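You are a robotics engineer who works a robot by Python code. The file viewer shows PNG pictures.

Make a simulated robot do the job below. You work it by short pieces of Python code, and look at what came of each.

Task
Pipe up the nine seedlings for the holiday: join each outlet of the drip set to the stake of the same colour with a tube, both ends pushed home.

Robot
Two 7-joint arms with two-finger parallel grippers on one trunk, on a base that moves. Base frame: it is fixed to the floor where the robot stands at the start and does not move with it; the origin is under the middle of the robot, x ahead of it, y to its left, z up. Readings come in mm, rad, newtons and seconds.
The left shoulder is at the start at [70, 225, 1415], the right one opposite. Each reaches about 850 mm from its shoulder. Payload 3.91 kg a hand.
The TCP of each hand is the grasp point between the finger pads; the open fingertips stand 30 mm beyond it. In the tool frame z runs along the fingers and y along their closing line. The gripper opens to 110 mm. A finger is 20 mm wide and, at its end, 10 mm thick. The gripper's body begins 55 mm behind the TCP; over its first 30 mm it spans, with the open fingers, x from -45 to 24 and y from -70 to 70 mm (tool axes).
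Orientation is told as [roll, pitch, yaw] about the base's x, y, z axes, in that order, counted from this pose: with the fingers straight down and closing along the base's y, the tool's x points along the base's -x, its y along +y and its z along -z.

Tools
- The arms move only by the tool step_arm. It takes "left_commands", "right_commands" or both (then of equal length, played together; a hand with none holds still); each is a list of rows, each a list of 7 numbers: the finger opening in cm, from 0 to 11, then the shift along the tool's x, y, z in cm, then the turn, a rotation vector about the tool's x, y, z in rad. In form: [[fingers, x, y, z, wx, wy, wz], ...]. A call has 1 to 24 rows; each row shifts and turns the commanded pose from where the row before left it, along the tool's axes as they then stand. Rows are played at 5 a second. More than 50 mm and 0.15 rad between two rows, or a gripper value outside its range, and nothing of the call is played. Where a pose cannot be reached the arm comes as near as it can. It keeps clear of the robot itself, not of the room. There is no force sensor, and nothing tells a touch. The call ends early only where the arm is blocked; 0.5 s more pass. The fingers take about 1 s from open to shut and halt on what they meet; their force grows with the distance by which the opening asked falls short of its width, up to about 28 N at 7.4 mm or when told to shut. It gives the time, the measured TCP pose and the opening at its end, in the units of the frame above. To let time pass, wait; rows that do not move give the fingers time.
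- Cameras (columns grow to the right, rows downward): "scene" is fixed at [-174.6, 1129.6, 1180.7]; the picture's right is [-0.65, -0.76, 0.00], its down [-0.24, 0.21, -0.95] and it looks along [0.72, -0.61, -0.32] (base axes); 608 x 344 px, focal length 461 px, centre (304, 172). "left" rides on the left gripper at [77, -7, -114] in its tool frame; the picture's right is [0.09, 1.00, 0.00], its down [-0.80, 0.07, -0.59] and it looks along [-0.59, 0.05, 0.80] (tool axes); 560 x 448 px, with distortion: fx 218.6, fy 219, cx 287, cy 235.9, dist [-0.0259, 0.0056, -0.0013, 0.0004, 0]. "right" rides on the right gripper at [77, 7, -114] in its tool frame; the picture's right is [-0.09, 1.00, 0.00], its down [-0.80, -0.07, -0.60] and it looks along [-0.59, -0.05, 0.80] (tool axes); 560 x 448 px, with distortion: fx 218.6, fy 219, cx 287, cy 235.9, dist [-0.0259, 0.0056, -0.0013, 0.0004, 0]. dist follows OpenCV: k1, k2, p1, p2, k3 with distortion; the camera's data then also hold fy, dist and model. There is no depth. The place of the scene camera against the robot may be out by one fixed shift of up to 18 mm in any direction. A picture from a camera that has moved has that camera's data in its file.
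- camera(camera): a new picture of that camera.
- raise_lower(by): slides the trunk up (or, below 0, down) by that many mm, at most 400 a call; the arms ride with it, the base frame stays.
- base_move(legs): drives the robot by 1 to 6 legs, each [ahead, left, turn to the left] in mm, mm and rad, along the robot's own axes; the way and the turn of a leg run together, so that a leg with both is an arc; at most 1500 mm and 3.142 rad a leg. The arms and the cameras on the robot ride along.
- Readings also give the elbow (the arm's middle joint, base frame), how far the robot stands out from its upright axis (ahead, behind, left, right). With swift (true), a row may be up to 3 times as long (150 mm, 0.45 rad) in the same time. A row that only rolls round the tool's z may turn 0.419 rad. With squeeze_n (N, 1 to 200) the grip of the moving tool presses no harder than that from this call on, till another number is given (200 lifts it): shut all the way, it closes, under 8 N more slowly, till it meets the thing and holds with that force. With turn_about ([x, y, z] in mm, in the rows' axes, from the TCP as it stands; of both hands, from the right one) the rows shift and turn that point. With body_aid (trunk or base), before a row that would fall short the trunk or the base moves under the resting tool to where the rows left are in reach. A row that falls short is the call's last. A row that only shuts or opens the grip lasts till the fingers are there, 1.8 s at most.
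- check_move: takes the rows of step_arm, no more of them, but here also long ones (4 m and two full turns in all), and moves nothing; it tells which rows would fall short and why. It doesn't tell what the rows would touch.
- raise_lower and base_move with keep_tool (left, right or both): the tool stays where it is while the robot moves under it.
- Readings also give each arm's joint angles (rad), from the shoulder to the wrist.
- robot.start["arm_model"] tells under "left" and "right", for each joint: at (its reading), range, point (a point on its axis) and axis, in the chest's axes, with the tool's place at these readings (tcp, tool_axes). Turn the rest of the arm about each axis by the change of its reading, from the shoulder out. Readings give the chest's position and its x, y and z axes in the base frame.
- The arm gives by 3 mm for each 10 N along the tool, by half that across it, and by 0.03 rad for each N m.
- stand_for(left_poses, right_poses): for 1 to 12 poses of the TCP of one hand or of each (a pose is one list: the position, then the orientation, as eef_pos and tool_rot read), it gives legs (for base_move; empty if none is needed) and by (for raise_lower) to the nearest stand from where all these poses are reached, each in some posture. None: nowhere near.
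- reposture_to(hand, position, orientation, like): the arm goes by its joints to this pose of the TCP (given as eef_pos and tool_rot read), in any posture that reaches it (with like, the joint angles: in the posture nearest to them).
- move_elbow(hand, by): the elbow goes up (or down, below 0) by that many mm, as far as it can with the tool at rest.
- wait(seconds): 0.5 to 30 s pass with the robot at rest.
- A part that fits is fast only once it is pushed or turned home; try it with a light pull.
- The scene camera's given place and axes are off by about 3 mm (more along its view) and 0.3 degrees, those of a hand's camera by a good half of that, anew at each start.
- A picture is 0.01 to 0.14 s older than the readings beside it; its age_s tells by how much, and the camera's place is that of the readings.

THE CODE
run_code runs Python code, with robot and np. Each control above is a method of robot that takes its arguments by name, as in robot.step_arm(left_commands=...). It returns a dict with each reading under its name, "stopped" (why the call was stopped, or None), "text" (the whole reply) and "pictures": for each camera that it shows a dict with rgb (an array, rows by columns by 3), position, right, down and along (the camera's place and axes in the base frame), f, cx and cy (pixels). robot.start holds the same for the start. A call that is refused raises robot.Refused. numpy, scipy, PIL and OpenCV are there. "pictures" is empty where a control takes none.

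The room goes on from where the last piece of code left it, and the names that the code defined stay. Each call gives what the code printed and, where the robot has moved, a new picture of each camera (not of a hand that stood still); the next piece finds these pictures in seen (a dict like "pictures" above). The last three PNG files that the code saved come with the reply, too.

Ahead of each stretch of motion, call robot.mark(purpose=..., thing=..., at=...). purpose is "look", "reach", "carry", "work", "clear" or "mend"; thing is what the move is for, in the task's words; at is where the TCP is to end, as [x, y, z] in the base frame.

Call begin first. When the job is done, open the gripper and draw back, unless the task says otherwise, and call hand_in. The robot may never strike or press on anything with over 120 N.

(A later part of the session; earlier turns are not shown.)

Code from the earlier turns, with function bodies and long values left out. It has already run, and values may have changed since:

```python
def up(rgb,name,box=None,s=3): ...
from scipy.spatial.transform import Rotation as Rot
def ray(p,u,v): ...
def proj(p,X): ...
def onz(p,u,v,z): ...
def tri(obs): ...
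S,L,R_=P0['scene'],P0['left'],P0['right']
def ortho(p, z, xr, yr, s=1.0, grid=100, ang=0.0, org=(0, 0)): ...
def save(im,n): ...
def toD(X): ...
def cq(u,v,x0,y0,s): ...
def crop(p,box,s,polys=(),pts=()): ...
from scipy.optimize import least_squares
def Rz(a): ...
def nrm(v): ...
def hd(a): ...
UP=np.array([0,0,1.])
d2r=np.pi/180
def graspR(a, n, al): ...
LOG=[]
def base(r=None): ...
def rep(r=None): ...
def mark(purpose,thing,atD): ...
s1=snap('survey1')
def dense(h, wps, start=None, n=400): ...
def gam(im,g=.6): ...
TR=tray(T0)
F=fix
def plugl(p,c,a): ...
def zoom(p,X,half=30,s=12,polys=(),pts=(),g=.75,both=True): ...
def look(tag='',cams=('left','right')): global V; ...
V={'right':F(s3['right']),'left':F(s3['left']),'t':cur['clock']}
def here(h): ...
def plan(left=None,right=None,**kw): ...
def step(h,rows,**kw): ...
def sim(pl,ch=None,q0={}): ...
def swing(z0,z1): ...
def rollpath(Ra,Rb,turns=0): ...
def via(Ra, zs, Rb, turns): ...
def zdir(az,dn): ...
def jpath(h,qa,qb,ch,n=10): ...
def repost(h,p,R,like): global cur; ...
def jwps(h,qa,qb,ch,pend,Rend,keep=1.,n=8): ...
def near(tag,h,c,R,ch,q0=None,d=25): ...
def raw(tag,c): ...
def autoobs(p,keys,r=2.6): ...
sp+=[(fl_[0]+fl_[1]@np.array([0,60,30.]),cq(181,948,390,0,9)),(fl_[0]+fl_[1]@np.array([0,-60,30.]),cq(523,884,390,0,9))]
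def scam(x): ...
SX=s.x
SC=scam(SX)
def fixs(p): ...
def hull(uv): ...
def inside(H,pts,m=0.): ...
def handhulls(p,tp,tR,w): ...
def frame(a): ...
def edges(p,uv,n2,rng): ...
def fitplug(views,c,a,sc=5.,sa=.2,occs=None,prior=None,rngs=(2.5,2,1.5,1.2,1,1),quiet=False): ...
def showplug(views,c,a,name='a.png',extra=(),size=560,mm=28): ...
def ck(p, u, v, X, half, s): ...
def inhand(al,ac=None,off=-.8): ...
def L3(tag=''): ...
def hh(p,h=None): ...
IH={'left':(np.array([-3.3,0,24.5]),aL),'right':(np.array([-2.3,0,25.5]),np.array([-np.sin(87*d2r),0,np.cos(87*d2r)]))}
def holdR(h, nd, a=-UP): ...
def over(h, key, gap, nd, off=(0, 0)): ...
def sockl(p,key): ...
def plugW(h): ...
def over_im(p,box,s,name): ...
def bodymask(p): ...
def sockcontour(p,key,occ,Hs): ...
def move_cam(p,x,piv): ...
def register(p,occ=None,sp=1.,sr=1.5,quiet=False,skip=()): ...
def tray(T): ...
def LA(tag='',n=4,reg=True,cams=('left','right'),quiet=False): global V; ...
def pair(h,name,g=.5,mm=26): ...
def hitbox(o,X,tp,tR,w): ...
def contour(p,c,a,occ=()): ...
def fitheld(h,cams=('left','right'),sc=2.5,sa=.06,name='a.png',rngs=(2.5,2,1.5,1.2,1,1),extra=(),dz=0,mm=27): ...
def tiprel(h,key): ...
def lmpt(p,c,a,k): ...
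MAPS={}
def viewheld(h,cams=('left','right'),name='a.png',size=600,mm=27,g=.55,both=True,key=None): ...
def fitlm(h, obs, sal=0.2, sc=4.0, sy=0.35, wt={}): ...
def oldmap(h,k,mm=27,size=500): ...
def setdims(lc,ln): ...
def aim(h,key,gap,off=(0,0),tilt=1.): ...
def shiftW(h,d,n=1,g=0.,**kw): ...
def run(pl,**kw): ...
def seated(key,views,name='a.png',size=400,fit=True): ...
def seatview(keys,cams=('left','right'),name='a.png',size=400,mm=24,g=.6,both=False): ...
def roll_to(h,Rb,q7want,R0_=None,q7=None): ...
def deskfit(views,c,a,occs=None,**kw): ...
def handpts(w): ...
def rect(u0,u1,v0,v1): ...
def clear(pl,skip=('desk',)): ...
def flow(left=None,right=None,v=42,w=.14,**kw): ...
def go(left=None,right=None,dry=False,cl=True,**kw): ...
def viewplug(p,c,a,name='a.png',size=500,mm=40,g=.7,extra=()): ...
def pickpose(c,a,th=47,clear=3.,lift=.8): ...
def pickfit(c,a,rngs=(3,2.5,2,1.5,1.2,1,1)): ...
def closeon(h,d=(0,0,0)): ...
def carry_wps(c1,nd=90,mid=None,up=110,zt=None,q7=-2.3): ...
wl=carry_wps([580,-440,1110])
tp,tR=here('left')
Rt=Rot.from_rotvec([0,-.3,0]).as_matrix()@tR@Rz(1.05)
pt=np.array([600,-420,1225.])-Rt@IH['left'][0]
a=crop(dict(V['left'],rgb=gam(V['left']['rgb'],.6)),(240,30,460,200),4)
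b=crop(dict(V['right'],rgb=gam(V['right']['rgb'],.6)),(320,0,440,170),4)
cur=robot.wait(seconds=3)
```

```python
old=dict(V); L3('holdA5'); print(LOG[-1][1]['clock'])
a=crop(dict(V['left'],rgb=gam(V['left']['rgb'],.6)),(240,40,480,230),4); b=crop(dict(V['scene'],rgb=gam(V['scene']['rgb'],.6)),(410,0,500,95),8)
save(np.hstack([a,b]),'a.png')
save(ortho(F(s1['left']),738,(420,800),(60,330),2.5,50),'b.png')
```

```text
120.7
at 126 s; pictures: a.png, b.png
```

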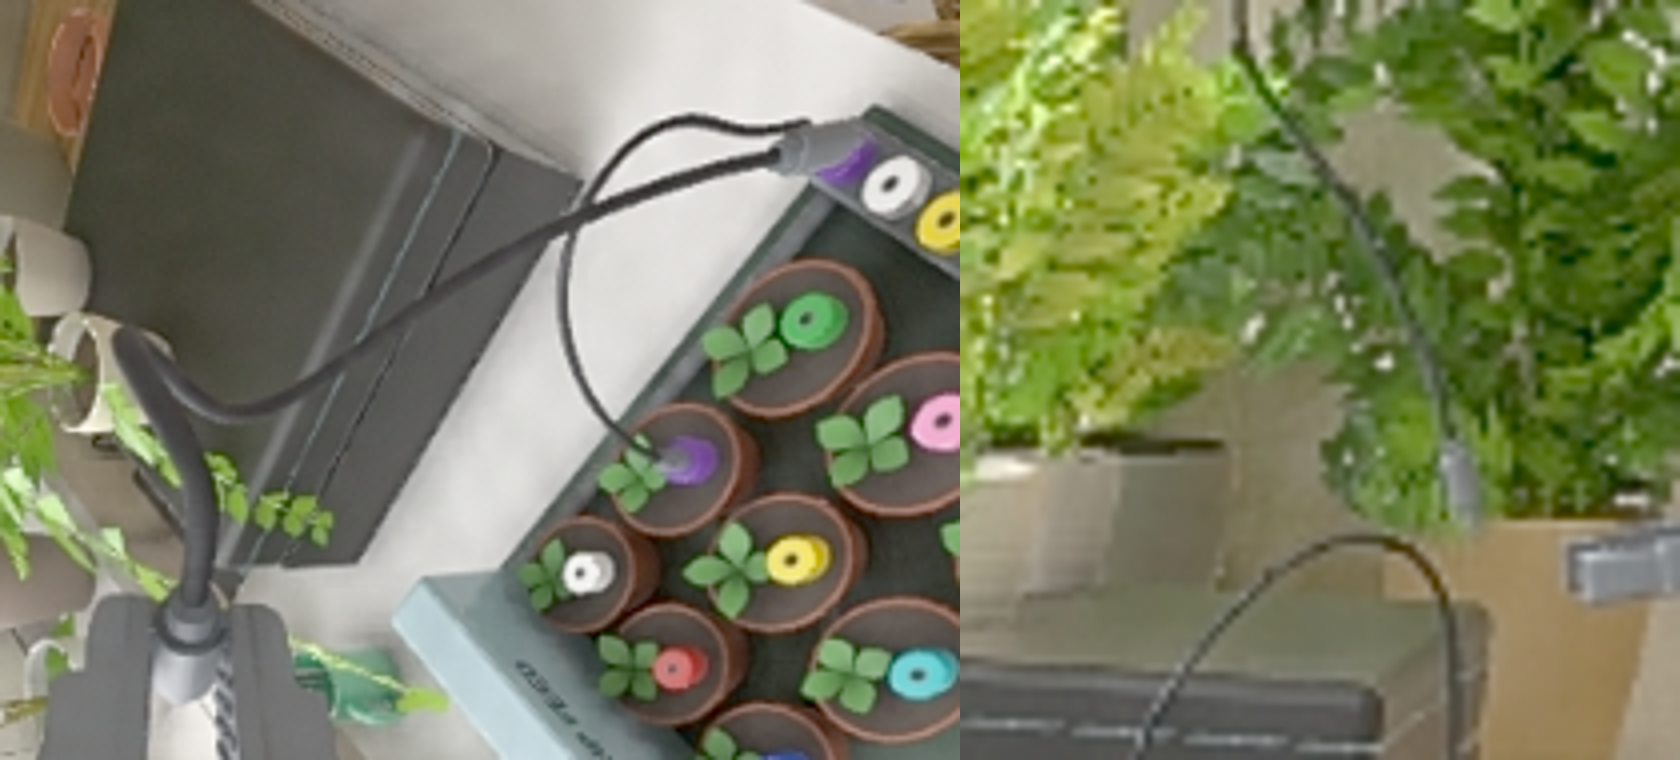

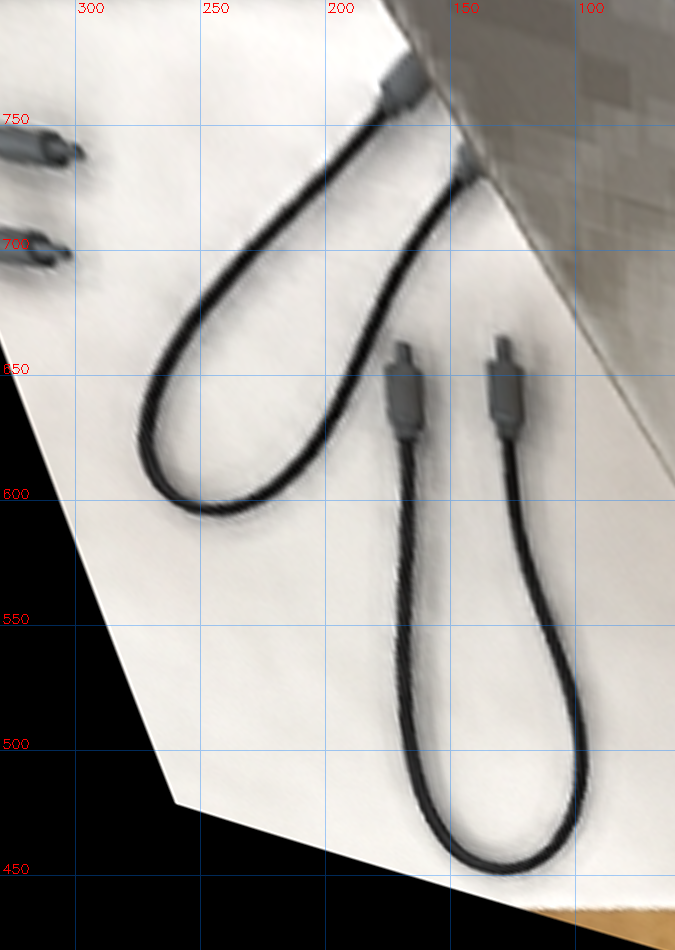

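```python
from scipy.interpolate import splprep, splev
def restshape(pts,N=20):
    # pts: centre line (u,v[,z]) from the held plug's collar to the other's; gives segment length and rest turns in the first plug's frame
    pts=np.array(pts,float); tck,_=splprep(pts[:,:2].T,s=len(pts)*.3); X=np.array(splev(np.linspace(0,1,800),tck)).T
    s=np.r_[0,np.cumsum(np.linalg.norm(np.diff(X,axis=0),axis=1))]; Y=np.stack([np.interp(np.linspace(0,s[-1],N+1),s,X[:,i]) for i in(0,1)],1)
    ang=np.unwrap(np.r_[np.arctan2(*(X[3]-X[0])[::-1]),np.arctan2(*np.diff(Y,axis=0).T[::-1]),np.arctan2(*(X[-1]-X[-4])[::-1])])
    return dict(L=s[-1],l=s[-1]/N,k=np.diff(ang),N=N)
def rv2m(v):
    t=np.linalg.norm(v,axis=-1)[...,None,None]+1e-12; K=np.zeros(v.shape[:-1]+(3,3)); K[...,0,1]=-v[...,2];K[...,0,2]=v[...,1];K[...,1,2]=-v[...,0]; K=K-np.swapaxes(K,-1,-2)
    return np.eye(3)+np.sin(t)/t*K+(1-np.cos(t))/t**2*K@K
def rodfk(T,th,p0,R0_):
    # frame: x along the tube, z the 'up' of the rest shape
    M=rv2m(np.c_[np.zeros((T['N']+1,2)),T['k']])@rv2m(th); Rs_=[];R=R0_
    for m in M: R=R@m; Rs_.append(R)
    Rs_=np.array(Rs_); X=p0+np.r_[np.zeros((1,3)),np.cumsum(Rs_[:-1,:,0]*T['l'],0)]
    return X,Rs_
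RP=dict(Lg=103.,mp=100.,gj=.8)
def rodstep(T,th,p0,R0_,eta=.12,n=1,P=None):
    P=P or RP; N=T['N']; kk=P['Lg']**3/T['l']*np.array([P['gj'],1,1])*np.r_[2,np.ones(N-1),2][:,None]
    for _ in range(n):
        X,Rs_=rodfk(T,th,p0,R0_); C=np.r_[(X[1:]+X[:-1])/2,[X[-1]+Rs_[-1][:,0]*18]]; m=np.r_[np.full(N,T['l']),P['mp']]
        Ms=np.cumsum(m[::-1])[::-1]; Cs=np.cumsum((C*m[:,None])[::-1],0)[::-1]; tau=np.cross(Cs-X*Ms[:,None],-UP)
        th=th+eta*(np.einsum('nij,ni->nj',Rs_,tau)/kk-th)
    return th
def plugframe(tp,tR,ih):
    c,a=ih; t=-tR@a; y=tR[:,1]; n=nrm(np.cross(y,t)); 
    if n@tR[:,2]>0: n=-n
    return tp+tR@c+t*18,np.stack([t,np.cross(n,t),n],1)
def endof(T,th,p0,R0_):
    X,Rs_=rodfk(T,th,p0,R0_); return X[-1]+Rs_[-1][:,0]*18,Rs_[-1][:,0],Rs_[-1][:,2],X
o2=lambda x,y:(800-y/2.5,330-x/2.5)
ptsA=[o2(*p) for p in[(509,438),(512,490),(523,550),(546,620),(572,690),(583,760),(574,820),(545,858),(505,869),(462,855),(428,810),(408,730),(404,650),(406,560),(408,490),(407,440)]]
TA=restshape(ptsA); print(TA['L'],np.round(np.degrees(TA['k'])))
oI=lambda x,y:toD(onz(R_,*cq(x,y,30,180,6),738))[:2]
TI=restshape([oI(*p) for p in[(196,626),(235,600),(262,565),(290,522),(340,501),(400,508),(445,540),(456,575),(432,610),(380,638),(320,660),(276,674)]]); print(TI['L'],np.round(np.degrees(TI['k'])))
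pI=F(raw('holdI3','right')); ihI=(np.array([-.7,0,25.4]),np.array([-.996,0,-.087])); fI=plugframe(pI['tp'],pI['tR'],ihI)
pA=V['left']; fA=plugframe(pA['tp'],pA['tR'],IH['left']); pA1=F(raw('holdA','left')); fA1=plugframe(pA1['tp'],pA1['tR'],IH['left'])
cA_,e=tri([(V['left'],*cq(828,146,240,40,4)),(V['right'],*cq(313,258,130,0,2))]); print('obs A',cA_,e,'obs I [604 -611 898] [-.31 0 -.95]')
for Lg,mp in((90,100),(103,100),(120,100),(120,200),(140,200)):
    RP.update(Lg=Lg,mp=mp); z=np.zeros((21,3))
    eI=endof(TI,rodstep(TI,z,*fI,eta=.03,n=600),*fI); eA=endof(TA,rodstep(TA,z,*fA,eta=.03,n=600),*fA); eA1=endof(TA,rodstep(TA,z,*fA1,eta=.03,n=600),*fA1)
    print(Lg,mp,'I',eI[0],np.round(eI[1],2).tolist(),'A',eA[0],np.round(eA[1],2).tolist(),'A1',eA1[0])
```

```text
383.96467046040243 [  4.   8.   6.   3.  -0.  -3.  -8. -17. -25. -33. -43. -30. -18. -14.  -8.  -3.   0.   0.   0.  -0.  -0.]
384.79673747363347 [  5.   9.   6.   3.  -0.  -3.  -7. -15. -24. -37. -38. -32. -19. -11.  -8.  -5.  -2.  -1.  -1.  -1.  -1.]
obs A [ 494.8 -502.9 1036. ] [0.5, 0.5] obs I [604 -611 898] [-.31 0 -.95]
90 100 I [ 568.1 -486.4  808.6] [0.25, 0.04, -0.97] A [ 541.3 -398.4  975. ] [0.2, 0.03, -0.98] A1 [ 523.9 -436.3  854.4]
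103 100 I [ 587.9 -512.7  858.8] [0.16, -0.33, -0.93] A [ 540.  -398.3 1009.1] [0.32, 0.0, -0.95] A1 [ 522.8 -436.5  910.6]
120 100 I [ 581.7 -526.7  943.3] [-0.22, -0.41, -0.88] A [ 540.3 -400.5 1061.5] [0.48, -0.07, -0.88] A1 [ 531.9 -437.3  997.3]
120 200 I [ 584.  -507.7  892.9] [-0.04, -0.32, -0.95] A [ 522.6 -398.5 1027.4] [0.29, -0.02, -0.96] A1 [ 511.2 -436.5  947. ]
140 200 I [ 588.1 -521.3  987.3] [-0.3, -0.25, -0.92] A [ 522.  -399.  1082.4] [0.43, -0.09, -0.9] A1 [ 533.9 -438.1 1039.8]
at 126 s; pictures: none, as the robot has not moved
```

```python
gp=F(raw('gripA','left'))
def frames_path(wps,start,ih,n=60):
    P,Rr_,G=dense('left',wps,start,n=n); return [plugframe(p,R,ih) for p,R in zip(P,Rr_.as_matrix())]
Fs1=frames_path(wl,(gp['tp'],gp['tR']),IH['left']); Fs2=frames_path([(1,pA['tp'],pA['tR'],0)],(pA1['tp'],pA1['tR']),IH['left'],30)
for Lg,mp,gj in((103,100,.8),(103,100,.3),(103,100,2),(115,150,.8),(115,150,2),(115,150,.3)):
    RP.update(Lg=Lg,mp=mp,gj=gj); th=np.zeros((21,3))
    for f_ in Fs1: th=rodstep(TA,th,*f_,eta=.03,n=3)
    th=rodstep(TA,th,*Fs1[-1],eta=.03,n=100); e1=endof(TA,th,*Fs1[-1])
    for f_ in Fs2: th=rodstep(TA,th,*f_,eta=.03,n=3)
    o=[]
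    for n in(60,200,600): th=rodstep(TA,th,*fA,eta=.03,n=n); o.append(endof(TA,th,*fA)[0])
    eI=endof(TI,rodstep(TI,np.zeros((21,3)),*fI,eta=.03,n=600),*fI)
    print(Lg,mp,gj,'hold',e1[0],'tilted',*o,'| I',eI[0])
```

```text
103 100 0.8 hold [ 608.1 -518.4  869.2] tilted [ 534.6 -409.9 1013.4] [ 539.6 -399.7 1009.2] [ 540.  -398.3 1009.1] | I [ 587.9 -512.7  858.8]
103 100 0.3 hold [ 639.9 -471.   871.3] tilted [ 528.5 -445.1 1009.3] [ 521.3 -436.8 1006.4] [ 519.9 -434.4 1006.3] | I [ 528.2 -512.8  858.7]
103 100 2 hold [ 702.6 -533.6  837. ] tilted [ 516.7 -403.1 1016.4] [ 538.4 -387.8 1008.2] [ 538.9 -387.6 1008.2] | I [ 601.8 -452.   836.4]
115 150 0.8 hold [ 608.2 -513.2  904.7] tilted [ 526.2 -411.9 1031.5] [ 529.2 -400.2 1027.6] [ 529.5 -398.8 1027.5] | I [ 584.2 -512.9  891.3]
115 150 2 hold [ 686.9 -561.8  855.4] tilted [ 515.5 -401.  1032.3] [ 528.9 -387.2 1026.6] [ 529.2 -386.9 1026.6] | I [ 643.8 -522.1  885.3]
115 150 0.3 hold [ 646.3 -479.3  894.6] tilted [ 517.6 -442.7 1025.7] [ 512.5 -432.6 1023.1] [ 511.8 -430.4 1023. ] | I [ 530.4 -502.1  881.1]
at 126 s; pictures: none, as the robot has not moved
```

```python
from PIL import ImageDraw
for Lg,mp,gj in((103,60,.1),(115,100,.1),(115,100,.18),(115,100,.04),(125,200,.1),(110,30,.1)):
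    RP.update(Lg=Lg,mp=mp,gj=gj); th=np.zeros((21,3)); eta=.015 if gj>.05 else .006; k=int(.03/eta)
    for f_ in Fs1: th=rodstep(TA,th,*f_,eta=eta,n=3*k)
    th=rodstep(TA,th,*Fs1[-1],eta=eta,n=100*k); e1=endof(TA,th,*Fs1[-1])
    for f_ in Fs2: th=rodstep(TA,th,*f_,eta=eta,n=3*k)
    th=rodstep(TA,th,*fA,eta=eta,n=300*k); e2=endof(TA,th,*fA)
    o=[]
    for al in(95,87):
        f2=plugframe(pI['tp'],pI['tR'],(ihI[0],np.array([-np.sin(al*d2r),0,np.cos(al*d2r)]))); o.append(endof(TI,rodstep(TI,np.zeros((21,3)),*f2,eta=eta,n=400*k),*f2)[0])
    print(Lg,mp,gj,'hold',e1[0],'tilted',e2[0],np.round(e2[1],2).tolist(),'| I',*o)
print('obs hold',tri([(F(raw('holdA','right')),*cq(440,430,130,0,3)),(SC,*cq(62,575,380,0,5))]))
tl=[(195,600),(200,500),(170,410),(122,345),(160,380),(235,415),(300,385),(400,325),(520,245),(620,200),(780,158)]
ts=[(280,20),(300,90),(360,170),(430,280),(490,440)]
pl_=V['left']
for (x,y) in ts:
    o,d=ray(SC,*cq(x,y,410,0,8)); T_=np.linspace(1500,1900,400); uv=proj(pl_,o+d*T_[:,None]); cv=np.array(splev(np.linspace(0,1,300),splprep(np.array([cq(*p,240,40,4) for p in tl[3:]]).T,s=0,k=2)[0])).T
    dd=np.linalg.norm(uv[:,None]-cv[None],axis=2); i=np.unravel_index(dd.argmin(),dd.shape); print(o+d*T_[i[0]],round(dd.min(),1))
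print('plug1',fA[0],fA[1][:,0])
```

```text
103 60 0.1 hold [ 677.9 -471.7  865.5] tilted [ 493.4 -448.6  997.1] [-0.08, -0.18, -0.98] | I [ 515.7 -476.3  853.3] [ 498.9 -483.6  860.5]
115 100 0.1 hold [ 681.3 -473.7  886.7] tilted [ 486.5 -445.7 1011.2] [-0.05, -0.2, -0.98] | I [ 514.3 -472.9  873.7] [ 491.4 -484.5  881.2]
115 100 0.18 hold [ 664.7 -468.8  900.5] tilted [ 499.8 -445.5 1025.6] [0.07, -0.28, -0.96] | I [ 513.8 -492.1  887. ] [ 506.2 -496.9  896.9]
115 100 0.04 hold [ 686.9 -486.2  873.8] tilted [ 477.6 -430.9  996. ] [-0.12, -0.0, -0.99] | I [ 539.7 -458.6  863.1] [ 509.5 -466.   872. ]
125 200 0.1 hold [ 678.4 -480.9  887.1] tilted [ 484.3 -438.1 1011.1] [-0.05, -0.15, -0.99] | I [ 521.8 -471.6  874. ] [ 498.8 -481.7  881.6]
110 30 0.1 hold [ 688.4 -457.3  899.5] tilted [ 488.4 -462.3 1021.3] [-0.03, -0.33, -0.95] | I [ 495.6 -475.7  886.4] [ 472.1 -492.5  894.1]
obs hold (array([ 722.4, -414.1,  841.5]), [4.3, 4.3])
[ 603.8 -515.7 1209.6] 0.1
[ 594.9 -524.  1182.8] 0.1
[ 567.4 -522.  1151.9] 0.3
[ 534.7 -519.5 1109.5] 0.2
[ 502.6 -508.7 1048.1] 0.4
plug1 [ 583.9 -417.3 1306.6] [-0.9  0.2  0.4]
at 126 s; pictures: none, as the robot has not moved
```

```python
def tiltR(tilt,side=0.,nd=90):
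    # held plug's tail tipped by 'tilt' toward the tool's +y side; 'side' leans it toward the hand
    R=holdR('left',nd); n=hd(nd*d2r); y=np.cross(UP,n)
    return Rot.from_rotvec(-y*side*d2r).as_matrix()@Rot.from_rotvec(-n*tilt*d2r).as_matrix()@R
tp,tR=here('left'); ch=(toD(cur['chest position']),Rz(base()[2]))
for tilt,side in((70,8),(85,8),(100,8)):
    Rt=tiltR(tilt,-side); print('tail',np.round(-Rt@IH['left'][1],2).tolist(),'y',np.round(Rt[:,1],2).tolist(),'z',np.round(Rt[:,2],2).tolist())
    pt=np.array([640,-420,1300.])-Rt@IH['left'][0]; near('t','left',pt,Rt,ch,d=0); go([(1,pt,Rt,0)],dry=True,cl=False)
```

```text
tail [-0.94, 0.05, 0.34] y [-0.34, -0.13, -0.93] z [0.57, -0.82, -0.09]
t              e0.000 m0.23 [-0.44  1.97  0.08  2.28  0.42 -0.24 -2.72] [ 376.   50. 1470.]
rows 8 | every row is in reach
tail [-1.0, 0.01, 0.09] y [-0.09, -0.14, -0.99] z [0.6, -0.8, 0.06]
t              e0.000 m0.02 [-0.66  2.31 -0.04  2.24  1.03 -0.39 -2.98] [ 422.  -26. 1519.]
rows 8 | every row is in reach
tail [-0.98, -0.02, -0.17] y [0.17, -0.14, -0.98] z [0.6, -0.77, 0.21]
t              e0.201 m0.02 [-0.71  2.55 -0.15  2.17  1.27 -0.43 -2.98] [ 437.  -87. 1546.]
rows 9 | left hand would fall short: row 7, 8 (row 7: joint 2, 7 at its end (1 is at the shoulder); short by 4.0 mm and 0.105 rad; another posture of the arm reaches the last pose; with body_aid the robot looks for a place from which the rows are in reach)
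at 131 s; pictures: scene
```

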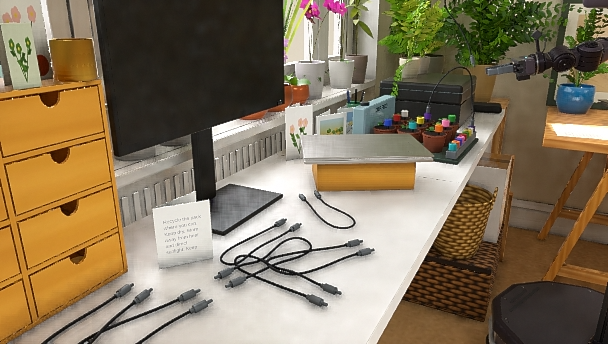

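```python
Rt=tiltR(75,-14); pt=np.array([620,-410,1300.])-Rt@IH['left'][0]
if go([(1,pt,Rt,0)],w=.1):
    cur=robot.wait(seconds=3); rep(); L3('holdA6')
    up(V['scene']['rgb'],'b.png',(380,0,560,160),4)
```

```text
left clearance {}
rows 11 | every row is in reach
left [ 602.4 -386.4 1299.2] z [ 0.59 -0.81  0.04] w 11.5 q [-0.565, 1.784, 0.093, 2.351, 0.572, -0.225, -3.002] el [ 369.3   74.5 1417.4]
right [ 421.6 -519.3 1005.5] z [ 0.94  0.26 -0.2 ] w 39.5 q [0.0, 0.777, -1.164, 2.025, 0.522, -0.12, -2.754] el [ -19.1 -785.  1144.9]
base [61.056, -365.845, -0.381] chest z 1373.4 stopped None t 140.7
at 141 s; pictures: scene, left, b.png
```

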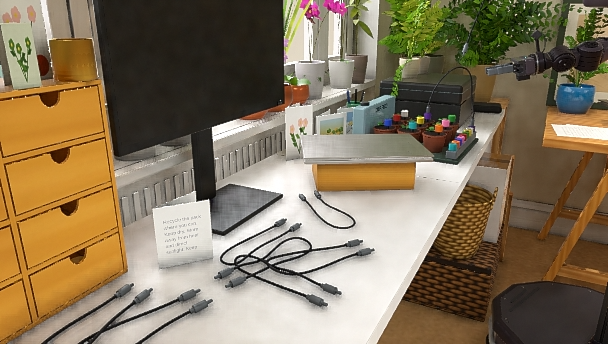

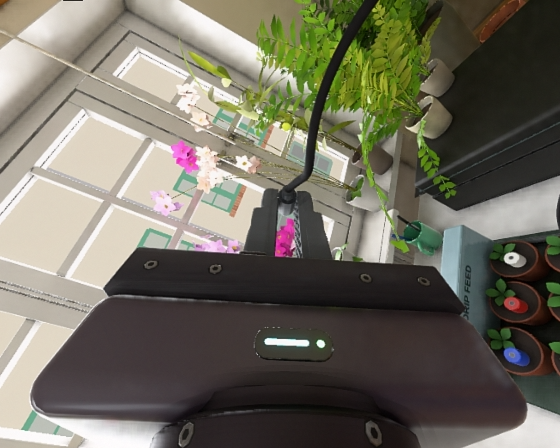

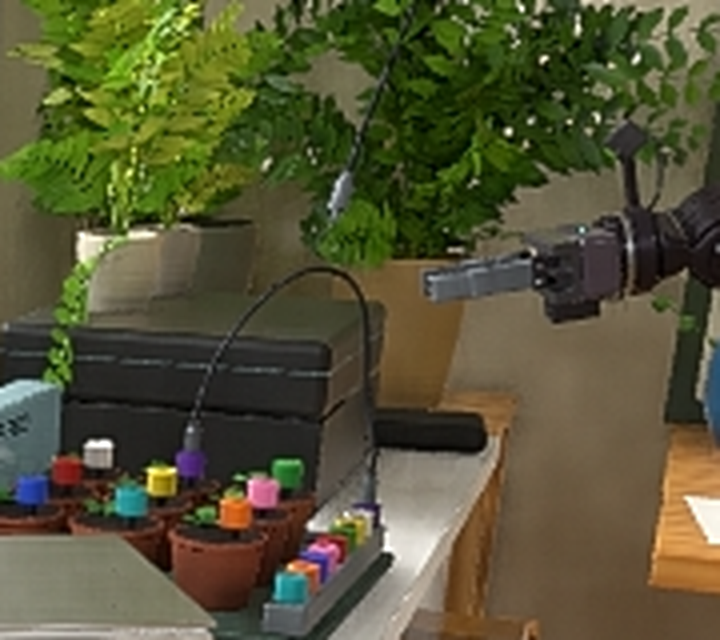

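```python
Rt=tiltR(35,-5); pt=np.array([600,-450,1220.])-Rt@IH['left'][0]
mark('carry','tube to the white stake',pt-[0,0,75])
if go([(1,pt,Rt,0)],w=.1):
    cur=robot.raise_lower(by=-75); cur=robot.wait(seconds=2); rep(); L3('holdA7')
    up(V['scene']['rgb'],'b.png',(380,0,560,160),4)
```

```text
left clearance {}
rows 10 | every row is in reach
left [ 591.7 -424.2 1157.5] z [ 0.35 -0.84 -0.43] w 11.5 q [-0.574, 2.068, 0.278, 2.244, 0.079, -0.061, -2.105] el [ 400.3   24.  1411.2]
right [ 421.8 -519.7  930.4] z [ 0.94  0.26 -0.2 ] w 39.5 q [-0.002, 0.775, -1.162, 2.021, 0.52, -0.117, -2.754] el [ -18.3 -785.6 1072.9]
base [61.056, -365.845, -0.381] chest z 1298.2 stopped None t 147.3
at 147 s; pictures: scene, right, left, b.png
```

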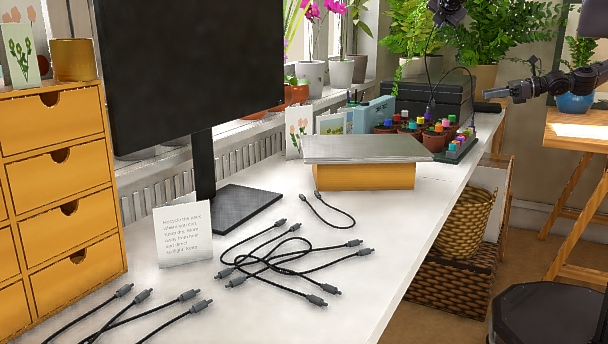

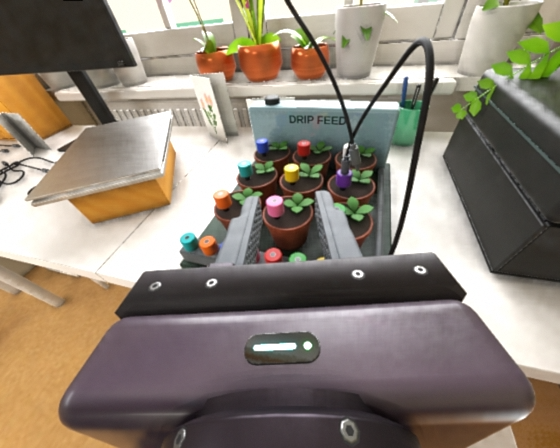

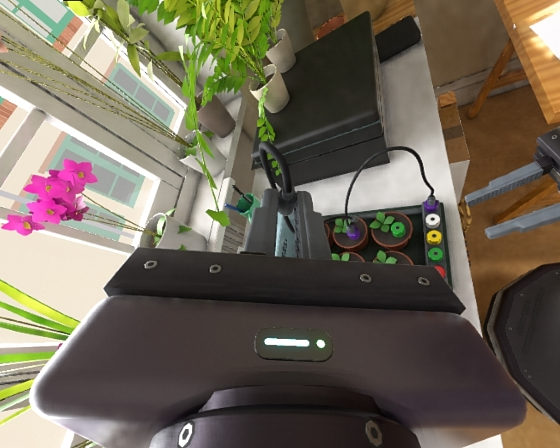

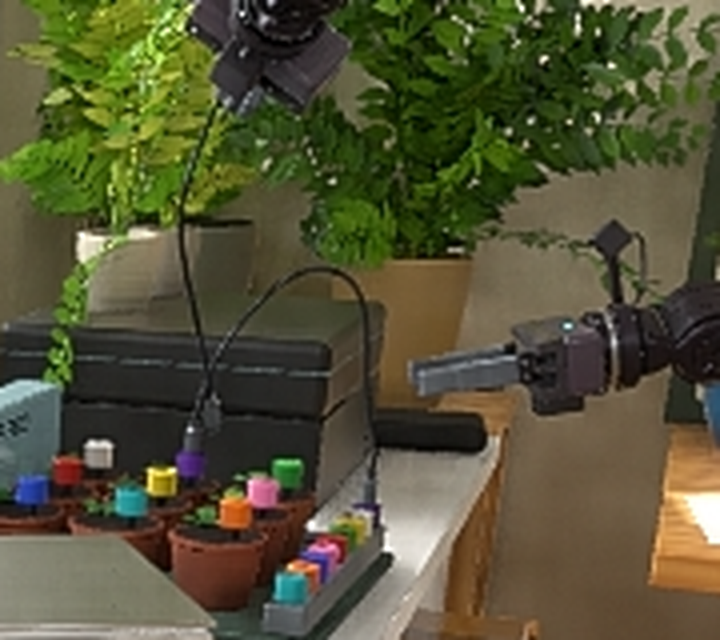

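```python
pd_=V['left']; fD=plugframe(pd_['tp'],pd_['tR'],IH['left']); pc_=F(raw('holdA6','left')); fC=plugframe(pc_['tp'],pc_['tR'],IH['left'])
cD,e=tri([(V['right'],354,156),(SC,*cq(213,413,380,0,4))]); print('obs d',cD,e)
o,d=ray(SC,*cq(340,192,380,0,4)); print('obs c ray',[o+d*t for t in(1550,1650,1750)])
def m2rv(M): return Rot.from_matrix(M).as_rotvec()
rs=np.random.RandomState(1)
def equis(T,f_,n=8,eta=.04,steps=500):
    out=[]
    for i in range(n):
        th=np.zeros((21,3)); th[:8]=rs.randn(3)*.35*np.array([1.2,1,1]); th=rodstep(T,th,*f_,eta=eta,n=steps); e=endof(T,th,*f_)[0]
        if all(np.linalg.norm(e-x)>12 for x in out): out.append(e)
    return [np.round(x).tolist() for x in out]
for Lg,mp,gj in((110,100,.8),(110,100,5),(130,300,5)):
    RP.update(Lg=Lg,mp=mp,gj=gj); print(Lg,mp,gj)
    for n,T,f_ in(('I 604 -611 898',TI,fI),('a 722 -414 841',TA,fA1),('b 495 -503 1036',TA,fA),('c',TA,fC),('d',TA,fD)): print('  ',n,equis(T,f_,5))
```

```text
obs d [ 620.9 -559.   872.1] [0.8, 0.8]
obs c ray [array([ 509.4, -415.9, 1075.3]), array([ 525.2, -514.5, 1068.9]), array([ 541. , -613. , 1062.5])]
110 100 0.8
   I 604 -611 898 [[585.0, -521.0, 892.0], [469.0, -609.0, 892.0]]
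   a 722 -414 841 [[553.0, -387.0, 928.0], [569.0, -501.0, 919.0], [588.0, -507.0, 910.0], [590.0, -370.0, 910.0]]
   b 495 -503 1036 [[540.0, -399.0, 1030.0]]
   c [[561.0, -410.0, 1016.0]]
   d [[534.0, -441.0, 921.0]]
110 100 5
   I 604 -611 898 [[489.0, -407.0, 842.0], [579.0, -406.0, 848.0], [550.0, -524.0, 997.0], [677.0, -570.0, 892.0], [513.0, -402.0, 843.0]]
   a 722 -414 841 [[523.0, -438.0, 945.0], [639.0, -433.0, 1013.0], [764.0, -440.0, 850.0]]
   b 495 -503 1036 [[538.0, -376.0, 1028.0]]
   c [[558.0, -422.0, 1016.0]]
   d [[533.0, -450.0, 921.0]]
130 300 5
   I 604 -611 898 [[488.0, -428.0, 832.0], [671.0, -554.0, 895.0], [624.0, -607.0, 940.0], [578.0, -520.0, 1012.0]]
   a 722 -414 841 [[643.0, -459.0, 1035.0], [646.0, -426.0, 1034.0], [726.0, -510.0, 842.0], [743.0, -436.0, 840.0], [506.0, -440.0, 956.0]]
   b 495 -503 1036 [[513.0, -380.0, 1028.0]]
   c [[533.0, -414.0, 1015.0]]
   d [[509.0, -444.0, 926.0]]
at 147 s; pictures: none, as the robot has not moved
```

```python
def Rx(a): return Rot.from_euler('x',a).as_matrix()
for Lg,mp,gj in((115,100,.8),(115,100,3)):
  RP.update(Lg=Lg,mp=mp,gj=gj); print(Lg,mp,gj,'obs b 495 -503 1036 | c 509 -416 1075 (v?) | d 621 -559 872 | I 604 -611 898')
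  for rho in range(-180,180,45):
    o=[]
    for T,f_ in((TA,fA),(TA,fC),(TA,fD),(TI,fI)):
        f2=(f_[0],f_[1]@Rx(rho*d2r)); o.append(np.round(endof(T,rodstep(T,np.zeros((21,3)),*f2,eta=.04,n=500),*f2)[0]).astype(int).tolist())
    print('  ',rho,*o)
```

```text
115 100 0.8 obs b 495 -503 1036 | c 509 -416 1075 (v?) | d 621 -559 872 | I 604 -611 898
   -180 [486, -458, 1013] [504, -334, 994] [528, -366, 901] [579, -522, 918]
   -135 [517, -327, 1011] [544, -357, 1008] [529, -401, 911] [547, -508, 911]
   -90 [536, -360, 1024] [558, -381, 1020] [531, -426, 923] [507, -514, 909]
   -45 [540, -385, 1036] [562, -398, 1029] [534, -440, 936] [610, -547, 911]
   0 [540, -400, 1046] [562, -410, 1031] [535, -439, 940] [583, -524, 918]
   45 [538, -408, 1046] [557, -424, 1024] [532, -443, 931] [557, -519, 930]
   90 [531, -420, 1038] [545, -445, 1013] [525, -460, 918] [575, -531, 948]
   135 [517, -438, 1026] [515, -468, 1000] [517, -488, 907] [595, -543, 930]
115 100 3 obs b 495 -503 1036 | c 509 -416 1075 (v?) | d 621 -559 872 | I 604 -611 898
   -180 [512, -462, 1104] [575, -386, 1114] [539, -439, 1013] [499, -515, 948]
   -135 [555, -387, 1125] [466, -359, 992] [425, -395, 880] [464, -534, 956]
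   -90 [455, -339, 1005] [514, -349, 1012] [471, -381, 906] [579, -526, 1011]
   -45 [507, -340, 1028] [555, -376, 1028] [529, -405, 936] [623, -632, 957]
   0 [540, -379, 1045] [559, -421, 1030] [533, -448, 940] [625, -593, 948]
   45 [531, -422, 1046] [525, -454, 1019] [504, -484, 928] [605, -558, 948]
   90 [487, -444, 1031] [474, -450, 999] [435, -468, 892] [576, -532, 948]
   135 [438, -423, 1008] [447, -423, 985] [537, -464, 1005] [540, -518, 948]
at 147 s; pictures: none, as the robot has not moved
```

```python
tp,tR=here('left')
Rt=tiltR(68,-12); pt=np.array([650,-440,1185.])-Rt@IH['left'][0]
mark('mend','tube hanging on the far side',pt)
if go([(.4,tp+[10,70,60],None,0),(.75,pt+[0,40,25],Rt,0),(1,pt,Rt,0)],v=25,w=.1):
    cur=robot.wait(seconds=3); rep(); L3('holdA8')
    up(V['scene']['rgb'],'b.png',(380,0,560,160),4)
```

```text
left clearance {}
rows 14 | every row is in reach
left [ 632.3 -415.6 1186.6] z [ 0.56 -0.83 -0.05] w 11.5 q [0.78, 1.363, -1.1, 2.211, 0.169, -0.197, -3.005] el [ 380.8   67.6 1246.3]
right [ 423.4 -519.4  930.6] z [ 0.94  0.26 -0.2 ] w 39.5 q [-0.002, 0.778, -1.161, 2.032, 0.518, -0.124, -2.756] el [ -24.5 -785.2 1073.5]
base [61.056, -365.845, -0.381] chest z 1295.9 stopped None t 153.8
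at 155 s; pictures: scene, left, b.png
```

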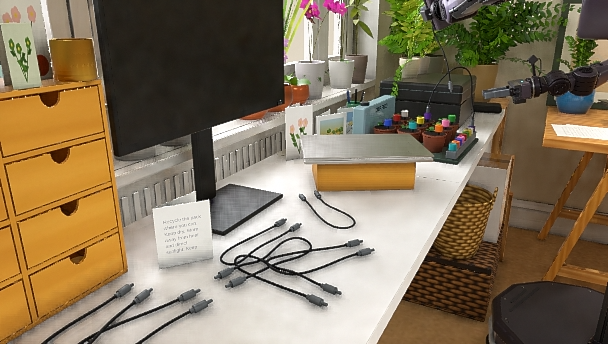

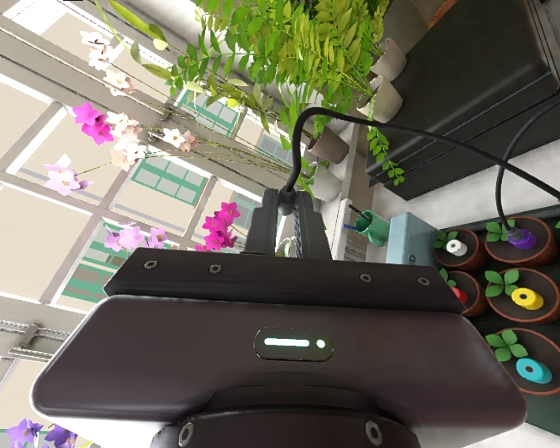

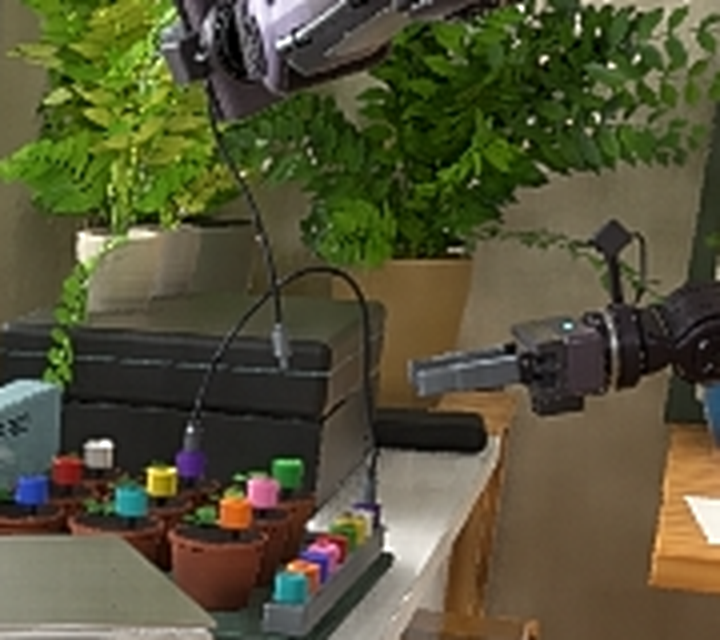

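```python
L3('holdA9'); V['right']=register(V['right'])
o,d=ray(SC,*cq(281,347,380,0,4)); T_=np.array([1450,1750]); 
save(np.hstack([crop(V['right'],(200,0,440,200),3,[o+d*np.linspace(1450,1750,20)[:,None]]),crop(V['scene'],(410,0,490,100),6)]),'a.png')
```

```text
right reg [-2.37, -1.83, -0.59, 3.91, -0.39, -0.43, -0.11] inliers 415 / 460 rms 0.32 12
at 159 s; pictures: a.png
```

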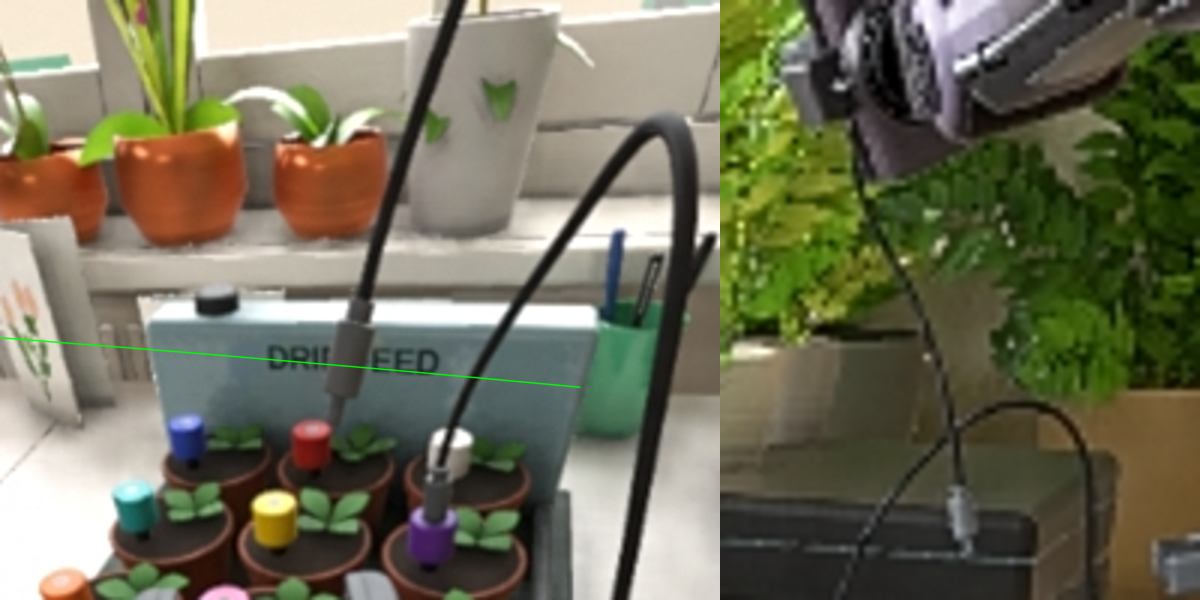

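```python
for tilt,side in((78,26),(72,26),(66,28)):
    Rt=tiltR(tilt,-side); pt=np.array([660,-490,1190.])-Rt@IH['left'][0]; print(tilt,side,np.round(Rt[:,2],2).tolist())
    if go([(1,pt,Rt,0)],v=25,w=.1):
        cur=robot.wait(seconds=3); rep(); L3('holdA10'); up(V['scene']['rgb'],'b.png',(380,0,560,160),4); break
```

```text
78 26 [0.59, -0.77, 0.24]
left clearance {}
rows 5 | every row is in reach
left [ 644.8 -468.7 1183.1] z [ 0.6  -0.77  0.23] w 11.5 q [1.693, 0.883, -2.436, 1.97, 1.094, -0.37, -3.026] el [ 481.7  -45.5 1312.9]
right [ 423.3 -519.8  930.7] z [ 0.94  0.26 -0.2 ] w 39.5 q [-0.003, 0.771, -1.162, 2.014, 0.52, -0.11, -2.754] el [ -21.9 -780.7 1075. ]
base [61.056, -365.845, -0.381] chest z 1301.4 stopped None t 168.2
at 169 s; pictures: scene, left, b.png
```

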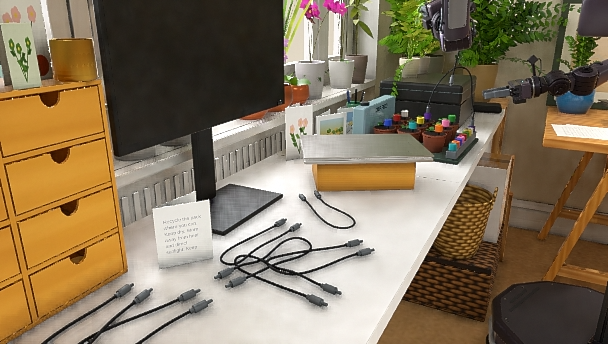

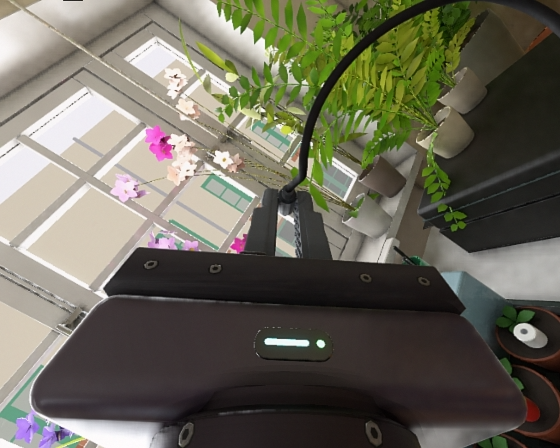

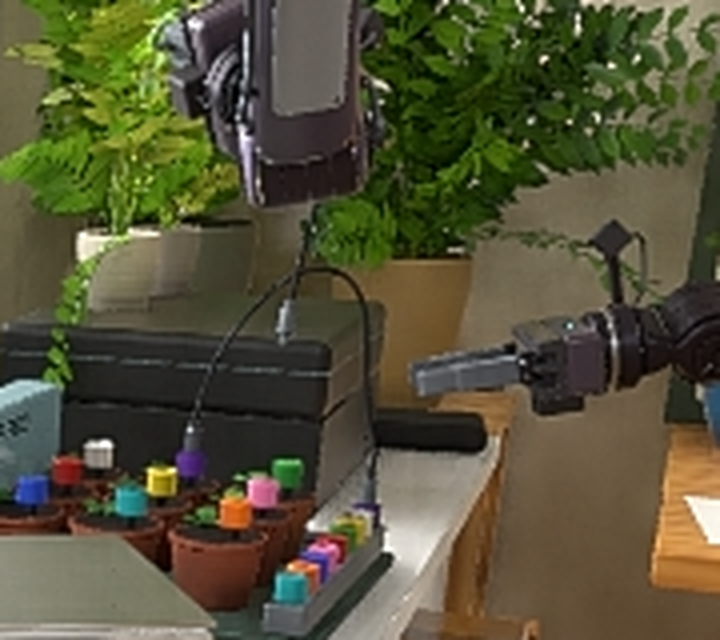

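```python
L3('holdA11'); V['right']=register(V['right'])
o,d=ray(SC,*cq(285,320,380,0,4))
save(np.hstack([crop(V['right'],(130,0,440,200),3,[o+d*np.linspace(1450,1750,20)[:,None]]),crop(V['scene'],(430,40,480,100),10)]),'a.png')
```

```text
right reg [-2.32, -1.84, -0.65, 4.04, -0.35, 0.3, -0.11] inliers 415 / 463 rms 0.34 12
at 173 s; pictures: a.png
```

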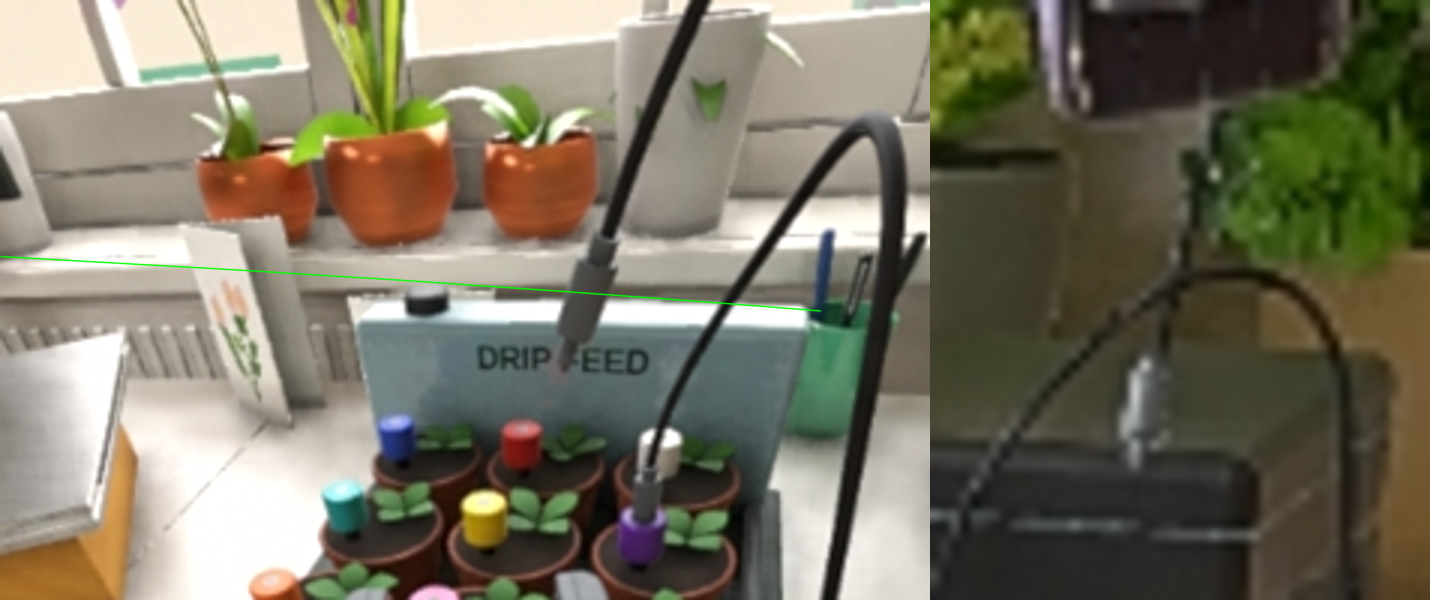

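```python
keys_=['s_'+n for n in 'orange pink green teal yellow purple blue red white'.split()]+['o_teal','o_purple']
for i,k in enumerate(keys_): sp[i]=(TR[k],sp[i][1])
s=least_squares(lambda x:np.r_[(proj(scam(x),np.array([a for a,b in sp]))-np.array([b for a,b in sp])).ravel()/np.r_[[.25]*22,[.7]*(2*len(sp)-22)],x[:3]/15,x[3:]/5],SX,loss='soft_l1'); SX=s.x; SC=scam(SX); V['scene']=fixs(V['scene'])
def dangle(rt,rp,st_,sp_,quiet=False):
    # rt,rp: tube end and nozzle tip in the right picture; st_,sp_: the same in the scene picture
    t2,e1=tri([(V['right'],*rt),(V['scene'],*st_)]); t1,e2=tri([(V['right'],*rp),(V['scene'],*sp_)]); a=nrm(t1-t2); print('ends',t2,t1,e1,e2)
    return fitplug([V['right'],V['scene']],(t1+t2)/2-1.5*a,a)
c2,a2=dangle(cq(607,236,130,0,3),cq(565,366,130,0,3),cq(225,355,430,40,10),cq(205,468,430,40,10))
cR,aR=inhand(75*d2r,ac=4,off=-4.5); print(cR,aR)
dsh=np.array([-20,105,0.]); tp,tR=here('left')
Rg=graspR(a2,hd(-155*d2r),75*d2r); g2=c2+dsh-Rg@cR; print(np.round(Rg[:,2],2).tolist())
mark('reach','free plug of the tube',g2)
if go([(1,tp+dsh,None,0)],[(1,g2-Rg[:,2]*55+[0,0,-5],Rg,4)],v=22,w=.1):
    cur=robot.wait(seconds=2); rep(); L3('pregA'); V['right']=register(V['right'])
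    c2=c2+dsh; o,d=ray(V['right'],*proj(V['right'],c2))
    save(np.hstack([crop(V['right'],(180,40,400,240),3,pts=[c2]),crop(V['scene'],(425,40,485,100),10,pts=[c2])]),'a.png')
```

```text
ends [ 559.1 -531.1  977. ] [ 559.7 -519.4  940.3] [0.3, 0.3] [0.3, 0.3]
plug [ 560.8 -525.3  959.7] [-0.009  0.32  -0.947] sd [0.48, 0.1, 0.2] [0.01, 0.019] bias [-0.13, -0.04] n [99, 61] rms 0.53
[-4.   0.  23.8] [-1.   0.   0.3]
[0.88, 0.45, -0.13]
left clearance {}
right clearance {}
rows 7 | left hand would fall short: row 4, 7 (row 4: joint 3, 7 at its end (1 is at the shoulder); short by 10.0 mm and 0.017 rad; another posture of the arm reaches the last pose; with body_aid the robot looks for a place from which the rows are in reach)
at 173 s; pictures: scene
```

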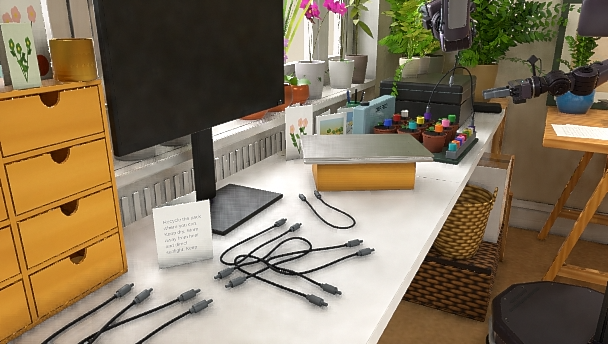

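```python
c1=tp+tR@IH['left'][0]
for yw,dsh in((0,[0,70,0]),(-15,[0,60,0]),(15,[0,90,0]),(0,[20,80,0]),(0,[0,80,-30])):
    Rn=Rz(yw*d2r)@tR; print(yw,dsh,'plug2 at',c1+dsh+Rz(yw*d2r)@(c2-c1)); go([(1,c1+dsh-Rn@IH['left'][0],Rn,0)],v=22,w=.1,dry=True,cl=False)
```

```text
0 [0, 70, 0] plug2 at [ 560.8 -455.3  959.7]
rows 6 | every row is in reach
-15 [0, 60, 0] plug2 at [ 555.5 -438.1  959.7]
rows 5 | every row is in reach
15 [0, 90, 0] plug2 at [ 572.9 -460.1  959.7]
rows 6 | left hand would fall short: row 3, 4, 6 (row 3: joint 3, 7 at its end (1 is at the shoulder); short by 20.0 mm and 0.087 rad; another posture of the arm reaches the last pose; with body_aid the robot looks for a place from which the rows are in reach)
0 [20, 80, 0] plug2 at [ 580.8 -445.3  959.7]
rows 6 | every row is in reach
0 [0, 80, -30] plug2 at [ 560.8 -445.3  929.7]
rows 6 | every row is in reach
at 173 s; pictures: scene
```

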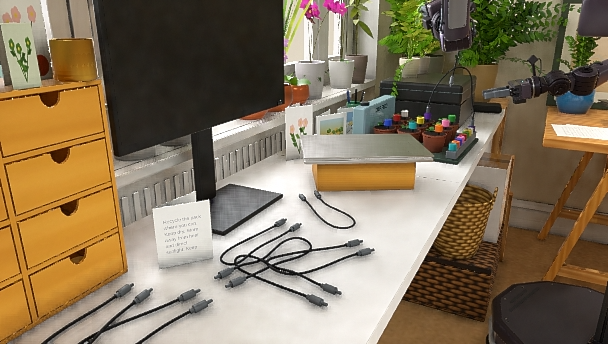

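```python
yw=-15*d2r; dsh=np.array([0,60,0.]); Rn=Rz(yw)@tR; c2=c1+dsh+Rz(yw)@(c2-c1); a2=Rz(yw)@a2
Rg=graspR(a2,hd(-155*d2r),75*d2r); g2=c2-Rg@cR; mark('reach','free plug of the tube',g2)
def viewdangle(c,a,name='a.png',mm=45,size=450):
    ims=[]
    for k in('right','scene'):
        p=V[k]; im,o=viewplug(p,c,a,name=None,size=size,mm=mm); ims+=[im,o]
        ppm=np.linalg.norm(proj(p,c+np.array(p['right']))-proj(p,c)); hf=mm*ppm; u,v=proj(p,c); MAPS['d',k]=(u-hf,v-hf,size/(2*hf))
    save(np.hstack(ims),name)
def dm(k,x,y): u0,v0,s=MAPS['d',k]; return (u0+x/s,v0+y/s)
if go([(1,c1+dsh-Rn@IH['left'][0],Rn,0)],[(1,g2-Rg[:,2]*55,Rg,4)],v=22,w=.1):
    cur=robot.wait(seconds=2); L3('pregA'); V['right']=register(V['right']); viewdangle(c2,a2)
```

```text
left clearance {}
right clearance {}
rows 7 | every row is in reach
right reg [-1.19, -1.18, 0.44, 0.74, 0.85, -1.26, -0.1] inliers 188 / 221 rms 0.32 5
at 177 s; pictures: scene, right, left, a.png
```

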